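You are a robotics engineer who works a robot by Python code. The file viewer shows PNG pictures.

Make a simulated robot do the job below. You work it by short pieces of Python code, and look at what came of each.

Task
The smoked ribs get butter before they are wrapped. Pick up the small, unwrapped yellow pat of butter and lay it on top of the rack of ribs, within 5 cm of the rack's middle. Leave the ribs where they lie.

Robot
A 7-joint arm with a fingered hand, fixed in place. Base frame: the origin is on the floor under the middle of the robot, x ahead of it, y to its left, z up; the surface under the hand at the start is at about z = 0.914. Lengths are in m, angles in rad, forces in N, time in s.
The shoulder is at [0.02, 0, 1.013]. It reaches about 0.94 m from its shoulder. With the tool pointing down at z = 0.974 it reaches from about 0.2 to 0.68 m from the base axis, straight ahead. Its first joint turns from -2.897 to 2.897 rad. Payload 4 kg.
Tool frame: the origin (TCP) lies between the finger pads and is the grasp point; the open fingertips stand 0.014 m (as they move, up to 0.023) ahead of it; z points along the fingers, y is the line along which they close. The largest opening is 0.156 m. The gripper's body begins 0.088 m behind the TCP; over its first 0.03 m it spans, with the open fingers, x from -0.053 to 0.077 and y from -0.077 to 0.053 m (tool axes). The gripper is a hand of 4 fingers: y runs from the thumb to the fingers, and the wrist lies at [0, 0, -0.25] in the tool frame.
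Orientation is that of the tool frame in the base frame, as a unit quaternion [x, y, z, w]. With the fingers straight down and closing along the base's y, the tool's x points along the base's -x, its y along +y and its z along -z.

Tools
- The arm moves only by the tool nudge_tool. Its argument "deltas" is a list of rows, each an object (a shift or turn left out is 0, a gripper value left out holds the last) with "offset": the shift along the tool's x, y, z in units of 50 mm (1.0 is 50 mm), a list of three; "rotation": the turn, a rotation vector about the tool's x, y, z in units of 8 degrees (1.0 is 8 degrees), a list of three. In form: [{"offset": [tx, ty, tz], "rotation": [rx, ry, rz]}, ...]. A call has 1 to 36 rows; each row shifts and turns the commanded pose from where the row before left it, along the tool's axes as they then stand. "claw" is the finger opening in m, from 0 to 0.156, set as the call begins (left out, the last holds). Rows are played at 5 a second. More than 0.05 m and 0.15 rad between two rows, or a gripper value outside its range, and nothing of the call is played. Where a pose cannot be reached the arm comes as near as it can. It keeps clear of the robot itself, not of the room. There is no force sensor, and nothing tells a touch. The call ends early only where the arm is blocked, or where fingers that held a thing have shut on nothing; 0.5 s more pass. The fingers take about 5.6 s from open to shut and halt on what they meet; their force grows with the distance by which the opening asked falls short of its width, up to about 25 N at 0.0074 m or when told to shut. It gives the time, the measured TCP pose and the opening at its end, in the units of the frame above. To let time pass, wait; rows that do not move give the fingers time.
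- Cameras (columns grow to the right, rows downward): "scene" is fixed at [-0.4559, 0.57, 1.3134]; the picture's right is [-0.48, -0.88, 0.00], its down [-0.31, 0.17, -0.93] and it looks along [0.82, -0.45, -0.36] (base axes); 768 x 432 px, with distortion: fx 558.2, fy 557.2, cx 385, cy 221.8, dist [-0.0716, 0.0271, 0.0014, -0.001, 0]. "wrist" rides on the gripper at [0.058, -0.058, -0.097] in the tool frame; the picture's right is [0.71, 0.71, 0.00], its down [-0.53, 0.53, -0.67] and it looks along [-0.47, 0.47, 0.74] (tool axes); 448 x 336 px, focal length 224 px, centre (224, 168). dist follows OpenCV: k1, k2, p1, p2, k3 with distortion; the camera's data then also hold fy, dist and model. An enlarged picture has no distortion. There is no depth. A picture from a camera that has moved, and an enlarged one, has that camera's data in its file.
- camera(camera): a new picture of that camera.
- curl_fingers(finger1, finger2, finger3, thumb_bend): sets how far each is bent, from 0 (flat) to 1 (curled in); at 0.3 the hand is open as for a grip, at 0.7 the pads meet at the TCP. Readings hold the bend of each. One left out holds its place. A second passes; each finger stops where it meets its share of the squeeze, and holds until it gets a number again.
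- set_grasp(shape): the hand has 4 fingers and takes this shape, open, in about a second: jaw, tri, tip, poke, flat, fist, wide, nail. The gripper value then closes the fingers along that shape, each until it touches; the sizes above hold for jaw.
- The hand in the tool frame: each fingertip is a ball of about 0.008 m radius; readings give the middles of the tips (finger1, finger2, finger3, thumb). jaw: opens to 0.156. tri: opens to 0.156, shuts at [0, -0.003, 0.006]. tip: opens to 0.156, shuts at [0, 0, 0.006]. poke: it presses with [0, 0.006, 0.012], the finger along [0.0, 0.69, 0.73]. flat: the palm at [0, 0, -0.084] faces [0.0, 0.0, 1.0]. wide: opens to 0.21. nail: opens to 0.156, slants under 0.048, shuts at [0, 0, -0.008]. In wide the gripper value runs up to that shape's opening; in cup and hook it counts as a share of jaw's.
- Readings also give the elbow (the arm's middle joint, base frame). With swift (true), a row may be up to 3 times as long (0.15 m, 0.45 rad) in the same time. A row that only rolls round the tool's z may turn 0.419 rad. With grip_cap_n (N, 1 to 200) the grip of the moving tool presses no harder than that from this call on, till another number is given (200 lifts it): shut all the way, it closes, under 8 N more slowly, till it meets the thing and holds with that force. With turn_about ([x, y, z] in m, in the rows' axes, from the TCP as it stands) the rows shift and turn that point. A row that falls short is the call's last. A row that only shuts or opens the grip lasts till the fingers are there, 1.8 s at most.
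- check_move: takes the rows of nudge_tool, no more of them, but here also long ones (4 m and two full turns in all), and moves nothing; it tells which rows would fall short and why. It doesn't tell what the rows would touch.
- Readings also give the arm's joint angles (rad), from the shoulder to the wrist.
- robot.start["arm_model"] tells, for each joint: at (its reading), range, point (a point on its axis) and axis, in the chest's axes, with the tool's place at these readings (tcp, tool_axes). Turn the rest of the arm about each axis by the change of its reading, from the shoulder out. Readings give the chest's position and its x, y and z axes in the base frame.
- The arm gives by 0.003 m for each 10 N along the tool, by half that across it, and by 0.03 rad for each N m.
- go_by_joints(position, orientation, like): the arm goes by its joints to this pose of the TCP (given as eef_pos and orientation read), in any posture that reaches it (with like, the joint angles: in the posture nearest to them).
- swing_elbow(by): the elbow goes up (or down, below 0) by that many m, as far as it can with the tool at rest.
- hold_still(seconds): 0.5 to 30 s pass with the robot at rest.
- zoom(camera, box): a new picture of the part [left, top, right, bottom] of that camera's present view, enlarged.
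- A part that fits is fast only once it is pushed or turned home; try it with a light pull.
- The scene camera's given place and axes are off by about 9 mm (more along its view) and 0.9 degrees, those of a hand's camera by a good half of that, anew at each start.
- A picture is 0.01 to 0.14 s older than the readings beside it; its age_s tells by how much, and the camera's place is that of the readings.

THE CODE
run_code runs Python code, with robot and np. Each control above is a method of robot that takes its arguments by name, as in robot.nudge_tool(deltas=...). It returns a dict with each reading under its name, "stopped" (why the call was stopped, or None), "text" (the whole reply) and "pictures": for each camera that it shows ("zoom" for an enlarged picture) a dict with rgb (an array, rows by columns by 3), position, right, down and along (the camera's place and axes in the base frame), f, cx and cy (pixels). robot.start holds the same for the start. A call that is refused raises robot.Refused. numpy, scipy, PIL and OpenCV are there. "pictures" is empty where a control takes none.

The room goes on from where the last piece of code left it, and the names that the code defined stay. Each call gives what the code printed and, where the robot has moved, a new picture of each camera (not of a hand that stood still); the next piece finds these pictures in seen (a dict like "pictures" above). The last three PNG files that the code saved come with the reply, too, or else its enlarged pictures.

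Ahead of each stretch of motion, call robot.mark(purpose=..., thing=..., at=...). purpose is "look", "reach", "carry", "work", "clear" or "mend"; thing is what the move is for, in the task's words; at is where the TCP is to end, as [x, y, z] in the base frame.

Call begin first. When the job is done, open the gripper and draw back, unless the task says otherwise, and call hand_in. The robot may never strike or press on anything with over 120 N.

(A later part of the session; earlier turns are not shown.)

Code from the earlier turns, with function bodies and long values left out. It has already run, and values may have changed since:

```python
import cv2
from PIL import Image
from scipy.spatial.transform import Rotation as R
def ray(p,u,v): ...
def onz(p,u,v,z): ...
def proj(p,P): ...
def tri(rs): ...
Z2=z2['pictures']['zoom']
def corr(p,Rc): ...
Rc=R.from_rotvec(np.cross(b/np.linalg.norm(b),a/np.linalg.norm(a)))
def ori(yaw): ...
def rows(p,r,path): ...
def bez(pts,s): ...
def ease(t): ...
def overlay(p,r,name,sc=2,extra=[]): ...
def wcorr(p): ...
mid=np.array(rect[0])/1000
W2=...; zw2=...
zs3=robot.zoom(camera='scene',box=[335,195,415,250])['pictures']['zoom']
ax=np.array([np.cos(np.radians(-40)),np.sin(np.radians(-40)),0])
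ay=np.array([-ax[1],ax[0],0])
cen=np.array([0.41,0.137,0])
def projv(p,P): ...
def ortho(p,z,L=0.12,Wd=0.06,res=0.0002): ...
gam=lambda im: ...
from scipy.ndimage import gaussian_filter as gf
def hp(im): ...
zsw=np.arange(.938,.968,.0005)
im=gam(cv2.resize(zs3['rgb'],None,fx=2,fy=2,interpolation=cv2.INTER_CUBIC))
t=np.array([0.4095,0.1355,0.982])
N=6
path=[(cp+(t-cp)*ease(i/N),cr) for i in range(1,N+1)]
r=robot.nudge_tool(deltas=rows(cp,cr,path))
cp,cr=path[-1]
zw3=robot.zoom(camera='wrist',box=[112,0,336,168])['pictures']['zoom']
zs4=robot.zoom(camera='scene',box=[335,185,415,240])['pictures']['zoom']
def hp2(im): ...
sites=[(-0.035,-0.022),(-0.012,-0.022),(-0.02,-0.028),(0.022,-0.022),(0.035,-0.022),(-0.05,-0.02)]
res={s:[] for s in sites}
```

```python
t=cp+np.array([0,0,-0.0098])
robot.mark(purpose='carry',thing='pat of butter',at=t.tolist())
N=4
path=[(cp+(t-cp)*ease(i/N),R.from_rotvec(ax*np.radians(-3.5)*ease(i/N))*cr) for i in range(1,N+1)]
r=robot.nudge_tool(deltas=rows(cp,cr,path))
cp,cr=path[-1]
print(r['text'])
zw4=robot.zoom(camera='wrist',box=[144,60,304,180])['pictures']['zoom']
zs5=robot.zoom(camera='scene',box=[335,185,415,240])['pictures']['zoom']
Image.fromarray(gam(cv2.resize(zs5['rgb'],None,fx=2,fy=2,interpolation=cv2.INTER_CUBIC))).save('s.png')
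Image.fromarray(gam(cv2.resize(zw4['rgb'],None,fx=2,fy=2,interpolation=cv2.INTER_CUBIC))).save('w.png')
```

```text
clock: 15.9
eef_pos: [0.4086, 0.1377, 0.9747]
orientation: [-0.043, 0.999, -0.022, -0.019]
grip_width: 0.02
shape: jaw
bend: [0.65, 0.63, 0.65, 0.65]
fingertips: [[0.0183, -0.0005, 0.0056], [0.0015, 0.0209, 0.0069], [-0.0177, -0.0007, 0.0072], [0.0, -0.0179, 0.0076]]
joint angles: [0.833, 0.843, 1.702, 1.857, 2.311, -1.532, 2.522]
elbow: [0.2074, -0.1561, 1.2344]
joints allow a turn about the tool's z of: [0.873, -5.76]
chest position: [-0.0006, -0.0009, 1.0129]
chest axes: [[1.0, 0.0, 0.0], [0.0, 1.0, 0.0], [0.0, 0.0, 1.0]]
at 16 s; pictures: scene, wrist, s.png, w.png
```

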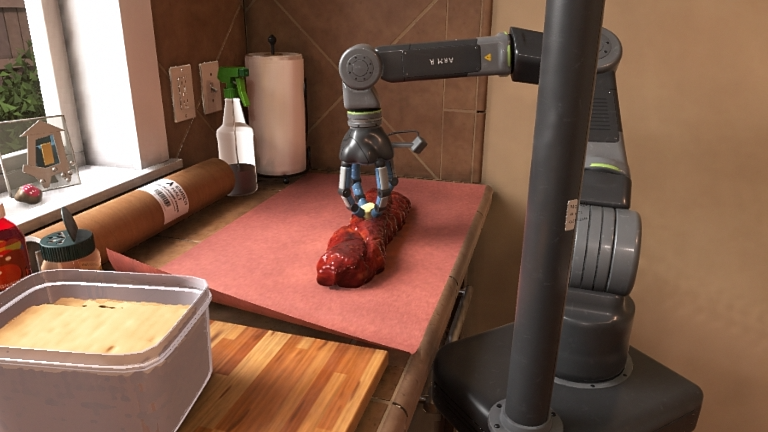

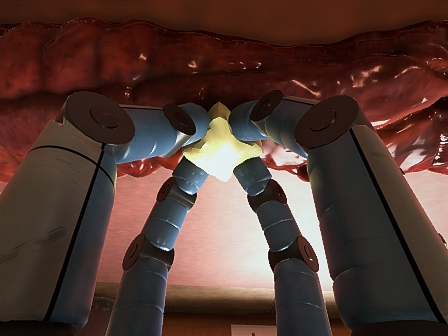

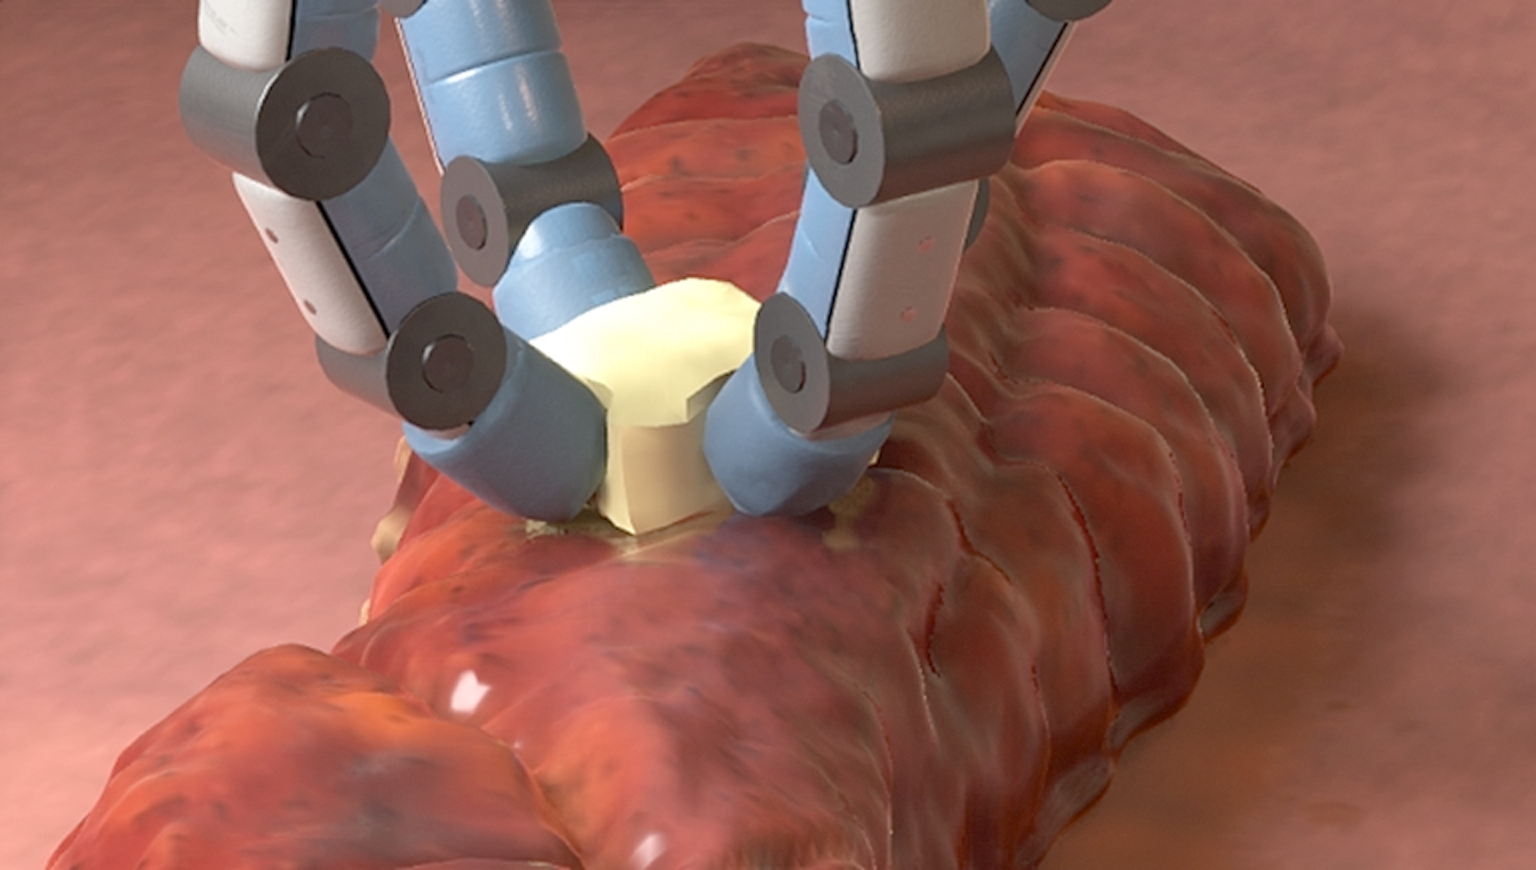

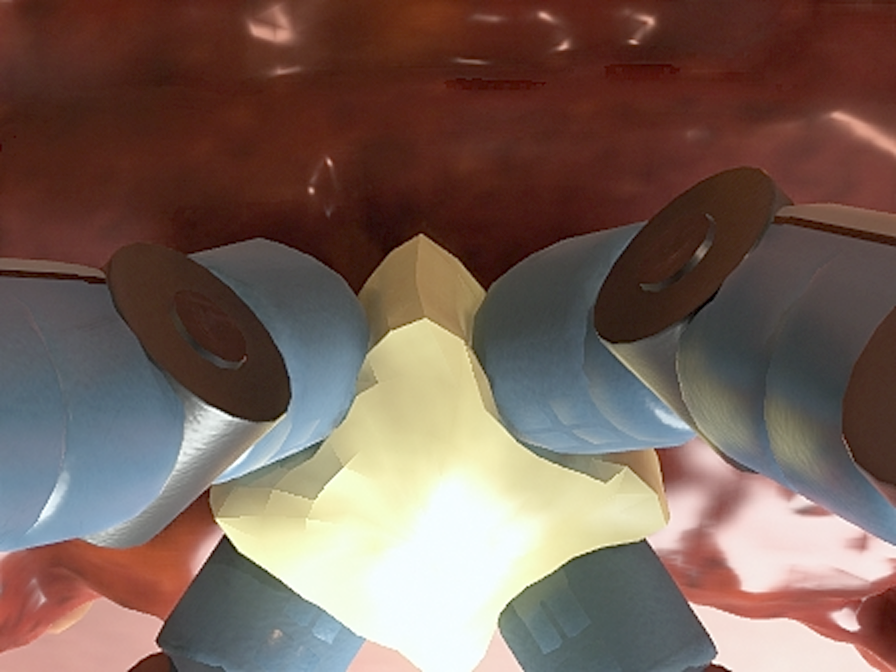

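```python
t=cp+np.array([0,0,0.12])
robot.mark(purpose='clear',thing='pat of butter',at=t.tolist())
a0=cp+[0,0,0.002]
path=[(a0,cr)]*2+[(a0+[0,0,0.0004*i],cr) for i in range(1,5)]
a1=path[-1][0];N=9
path+=[(a1+(t-a1)*ease(i/N),R.from_rotvec(ax*np.radians(3.5)*ease(i/N))*cr) for i in range(1,N+1)]
r=robot.nudge_tool(deltas=rows(cp,cr,path[:6]),claw=0.056)
print(r['text'])
cp,cr=path[5]
if r['grip_width']>0.045:
    r=robot.nudge_tool(deltas=rows(cp,cr,path[6:]),claw=0.10)
    cp,cr=path[-1]
    print(r['text'])
zw6=robot.zoom(camera='wrist',box=[112,0,336,168])['pictures']['zoom']
zs6=robot.zoom(camera='scene',box=[280,165,460,305])['pictures']['zoom']
zs7=robot.zoom(camera='scene',box=[335,185,415,240])['pictures']['zoom']
Image.fromarray(cv2.resize(zs6['rgb'],None,fx=2,fy=2,interpolation=cv2.INTER_CUBIC)).save('s.png')
Image.fromarray(zs7['rgb']).save('s2.png')
Image.fromarray(cv2.resize(zw6['rgb'],None,fx=2,fy=2,interpolation=cv2.INTER_CUBIC)).save('w.png')
```

```text
clock: 17.4
eef_pos: [0.4095, 0.136, 0.9756]
orientation: [-0.043, 0.999, -0.022, -0.019]
grip_width: 0.0555
shape: jaw
bend: [0.56, 0.56, 0.56, 0.56]
fingertips: [[0.0356, -0.0001, 0.0056], [0.0007, 0.0357, 0.0059], [-0.0357, 0.0003, 0.006], [0.0004, -0.0362, 0.0064]]
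joint angles: [0.834, 0.841, 1.703, 1.855, 2.313, -1.534, 2.52]
elbow: [0.2085, -0.1494, 1.2359]
joints allow a turn about the tool's z of: [0.873, -5.76]
chest position: [-0.0006, -0.0009, 1.0129]
chest axes: [[1.0, 0.0, 0.0], [0.0, 1.0, 0.0], [0.0, 0.0, 1.0]]
clock: 19.6
eef_pos: [0.4092, 0.1357, 1.0922]
orientation: [-0.045, 0.999, 0.0, 0.001]
grip_width: 0.1
shape: jaw
bend: [0.45, 0.44, 0.45, 0.45]
fingertips: [[0.0572, -0.0008, 0.0068], [0.0, 0.0584, 0.0067], [-0.057, 0.0001, 0.0063], [0.0005, -0.058, 0.006]]
joint angles: [0.869, 0.752, 1.868, 1.632, 2.417, -1.726, 2.443]
elbow: [0.1842, -0.1426, 1.2568]
joints allow a turn about the tool's z of: [0.873, -5.585]
chest position: [-0.0006, -0.0009, 1.0129]
chest axes: [[1.0, 0.0, 0.0], [0.0, 1.0, 0.0], [0.0, 0.0, 1.0]]
at 20 s; pictures: scene, wrist, s.png, s2.png, w.png
```

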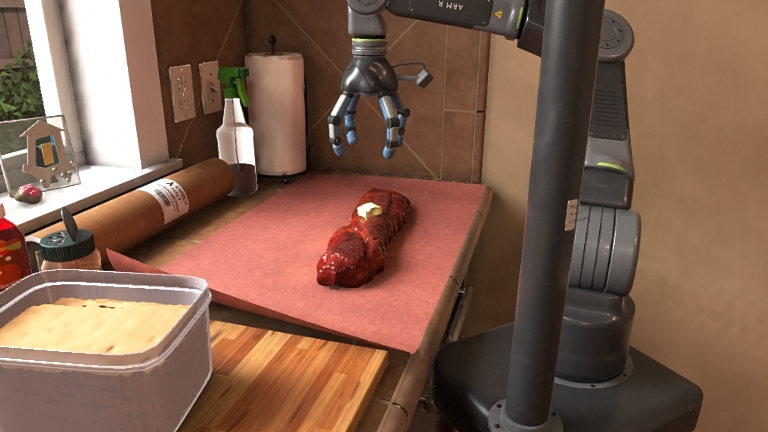

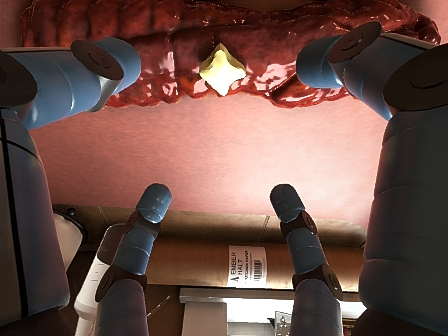

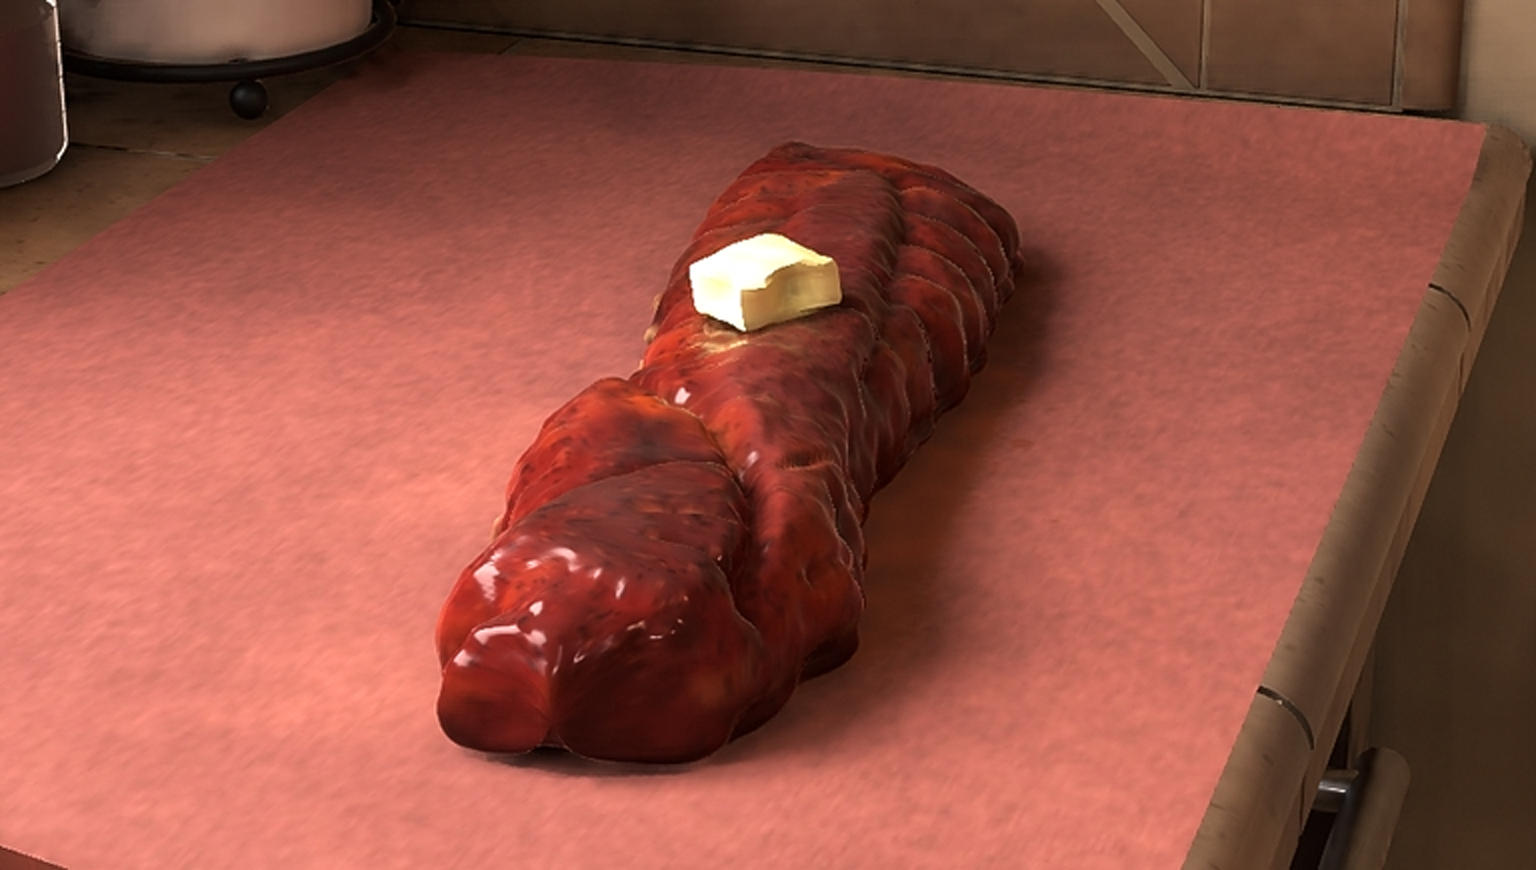

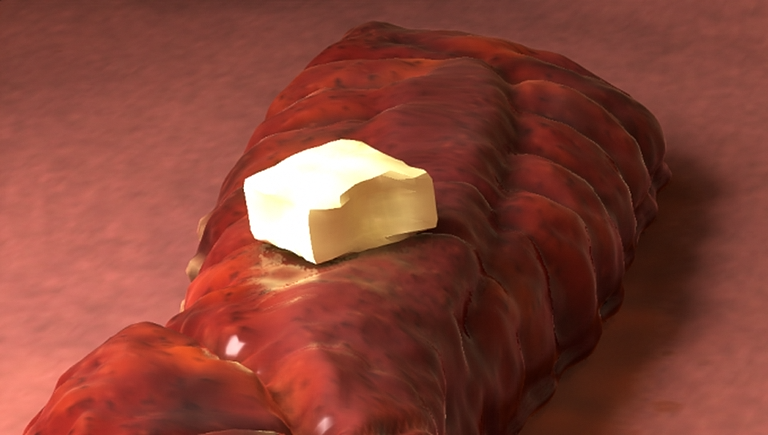

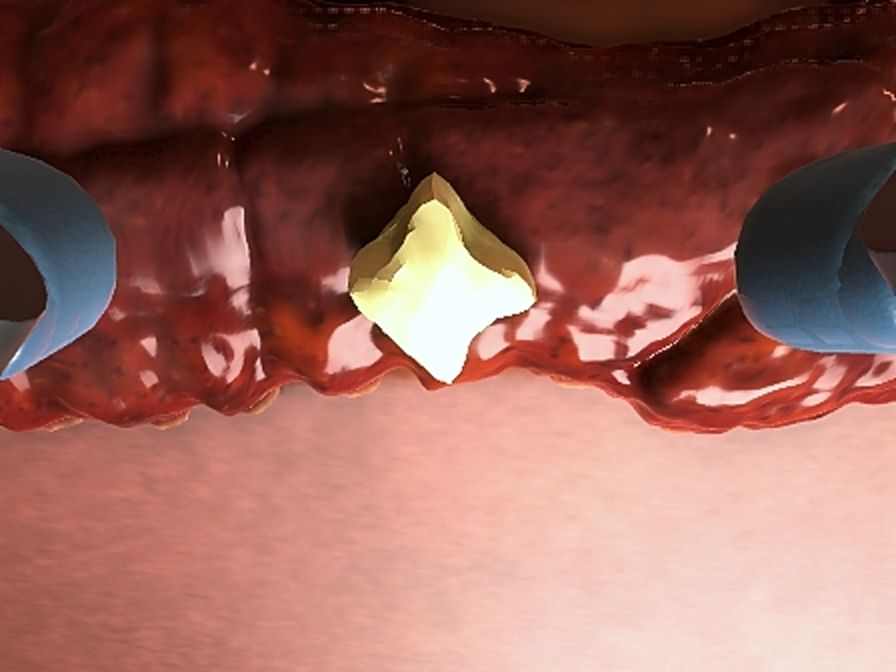

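```python
Wf=wcorr(seen['wrist'])
far=onz(Wf,21,25,.93);near=onz(corr(Z2,Rc),290,379,.916);near_w=onz(Wf,447,35,.935)
B,e=tri([ray(wcorr(zw6),443/2,290/2),ray(corr(zs7,Rc),333,173)])
m=(far+near)/2
print('ends',far,near,near_w,'middle',m,'butter top',B,e)
print('along',(B-m)@ax,'to outline middle',np.linalg.norm(B[:2]-mid))
robot.hold_still(seconds=3)
zs8=robot.zoom(camera='scene',box=[335,185,415,240])['pictures']['zoom']
for z in(zs7,zs8):
    k=(z['rgb'][...,1]>200);print(np.argwhere(k).mean(0),k.sum())
```

```text
ends [ 0.54   -0.0203  0.93  ] [0.2422 0.275  0.916 ] [0.2205 0.2581 0.935 ] middle [0.3911 0.1274 0.923 ] butter top [0.4096 0.1372 0.9685] [np.float64(0.0038755426716388344), np.float64(0.0038755426716388505)]
along 0.007856125445486285 to outline middle 0.007917053945532155
[191.4524 310.2251] 9599
[191.4481 310.2071] 9596
at 23 s; pictures: scene, wrist, 048_zoom.png
```

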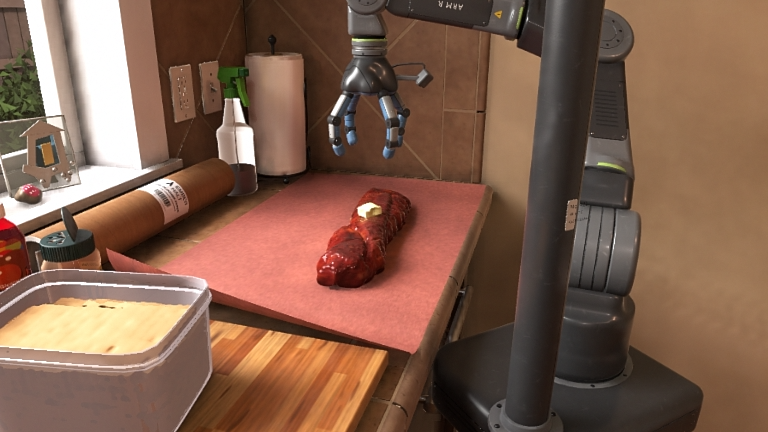

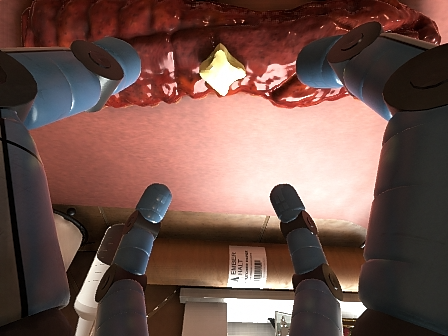

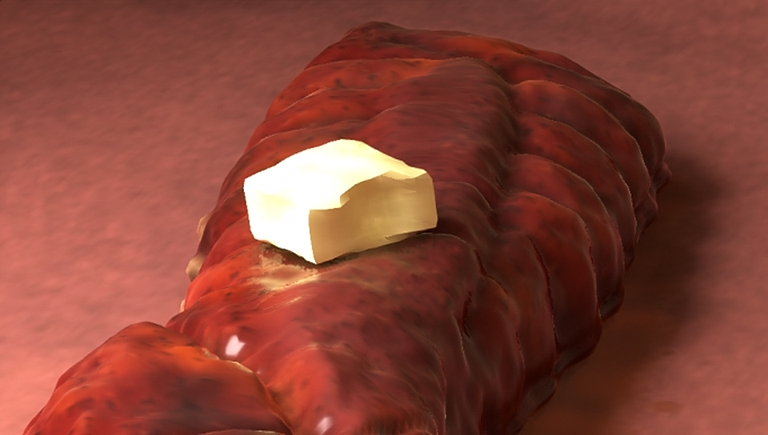

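Request:
hand_in()

```text
Handed in.
```

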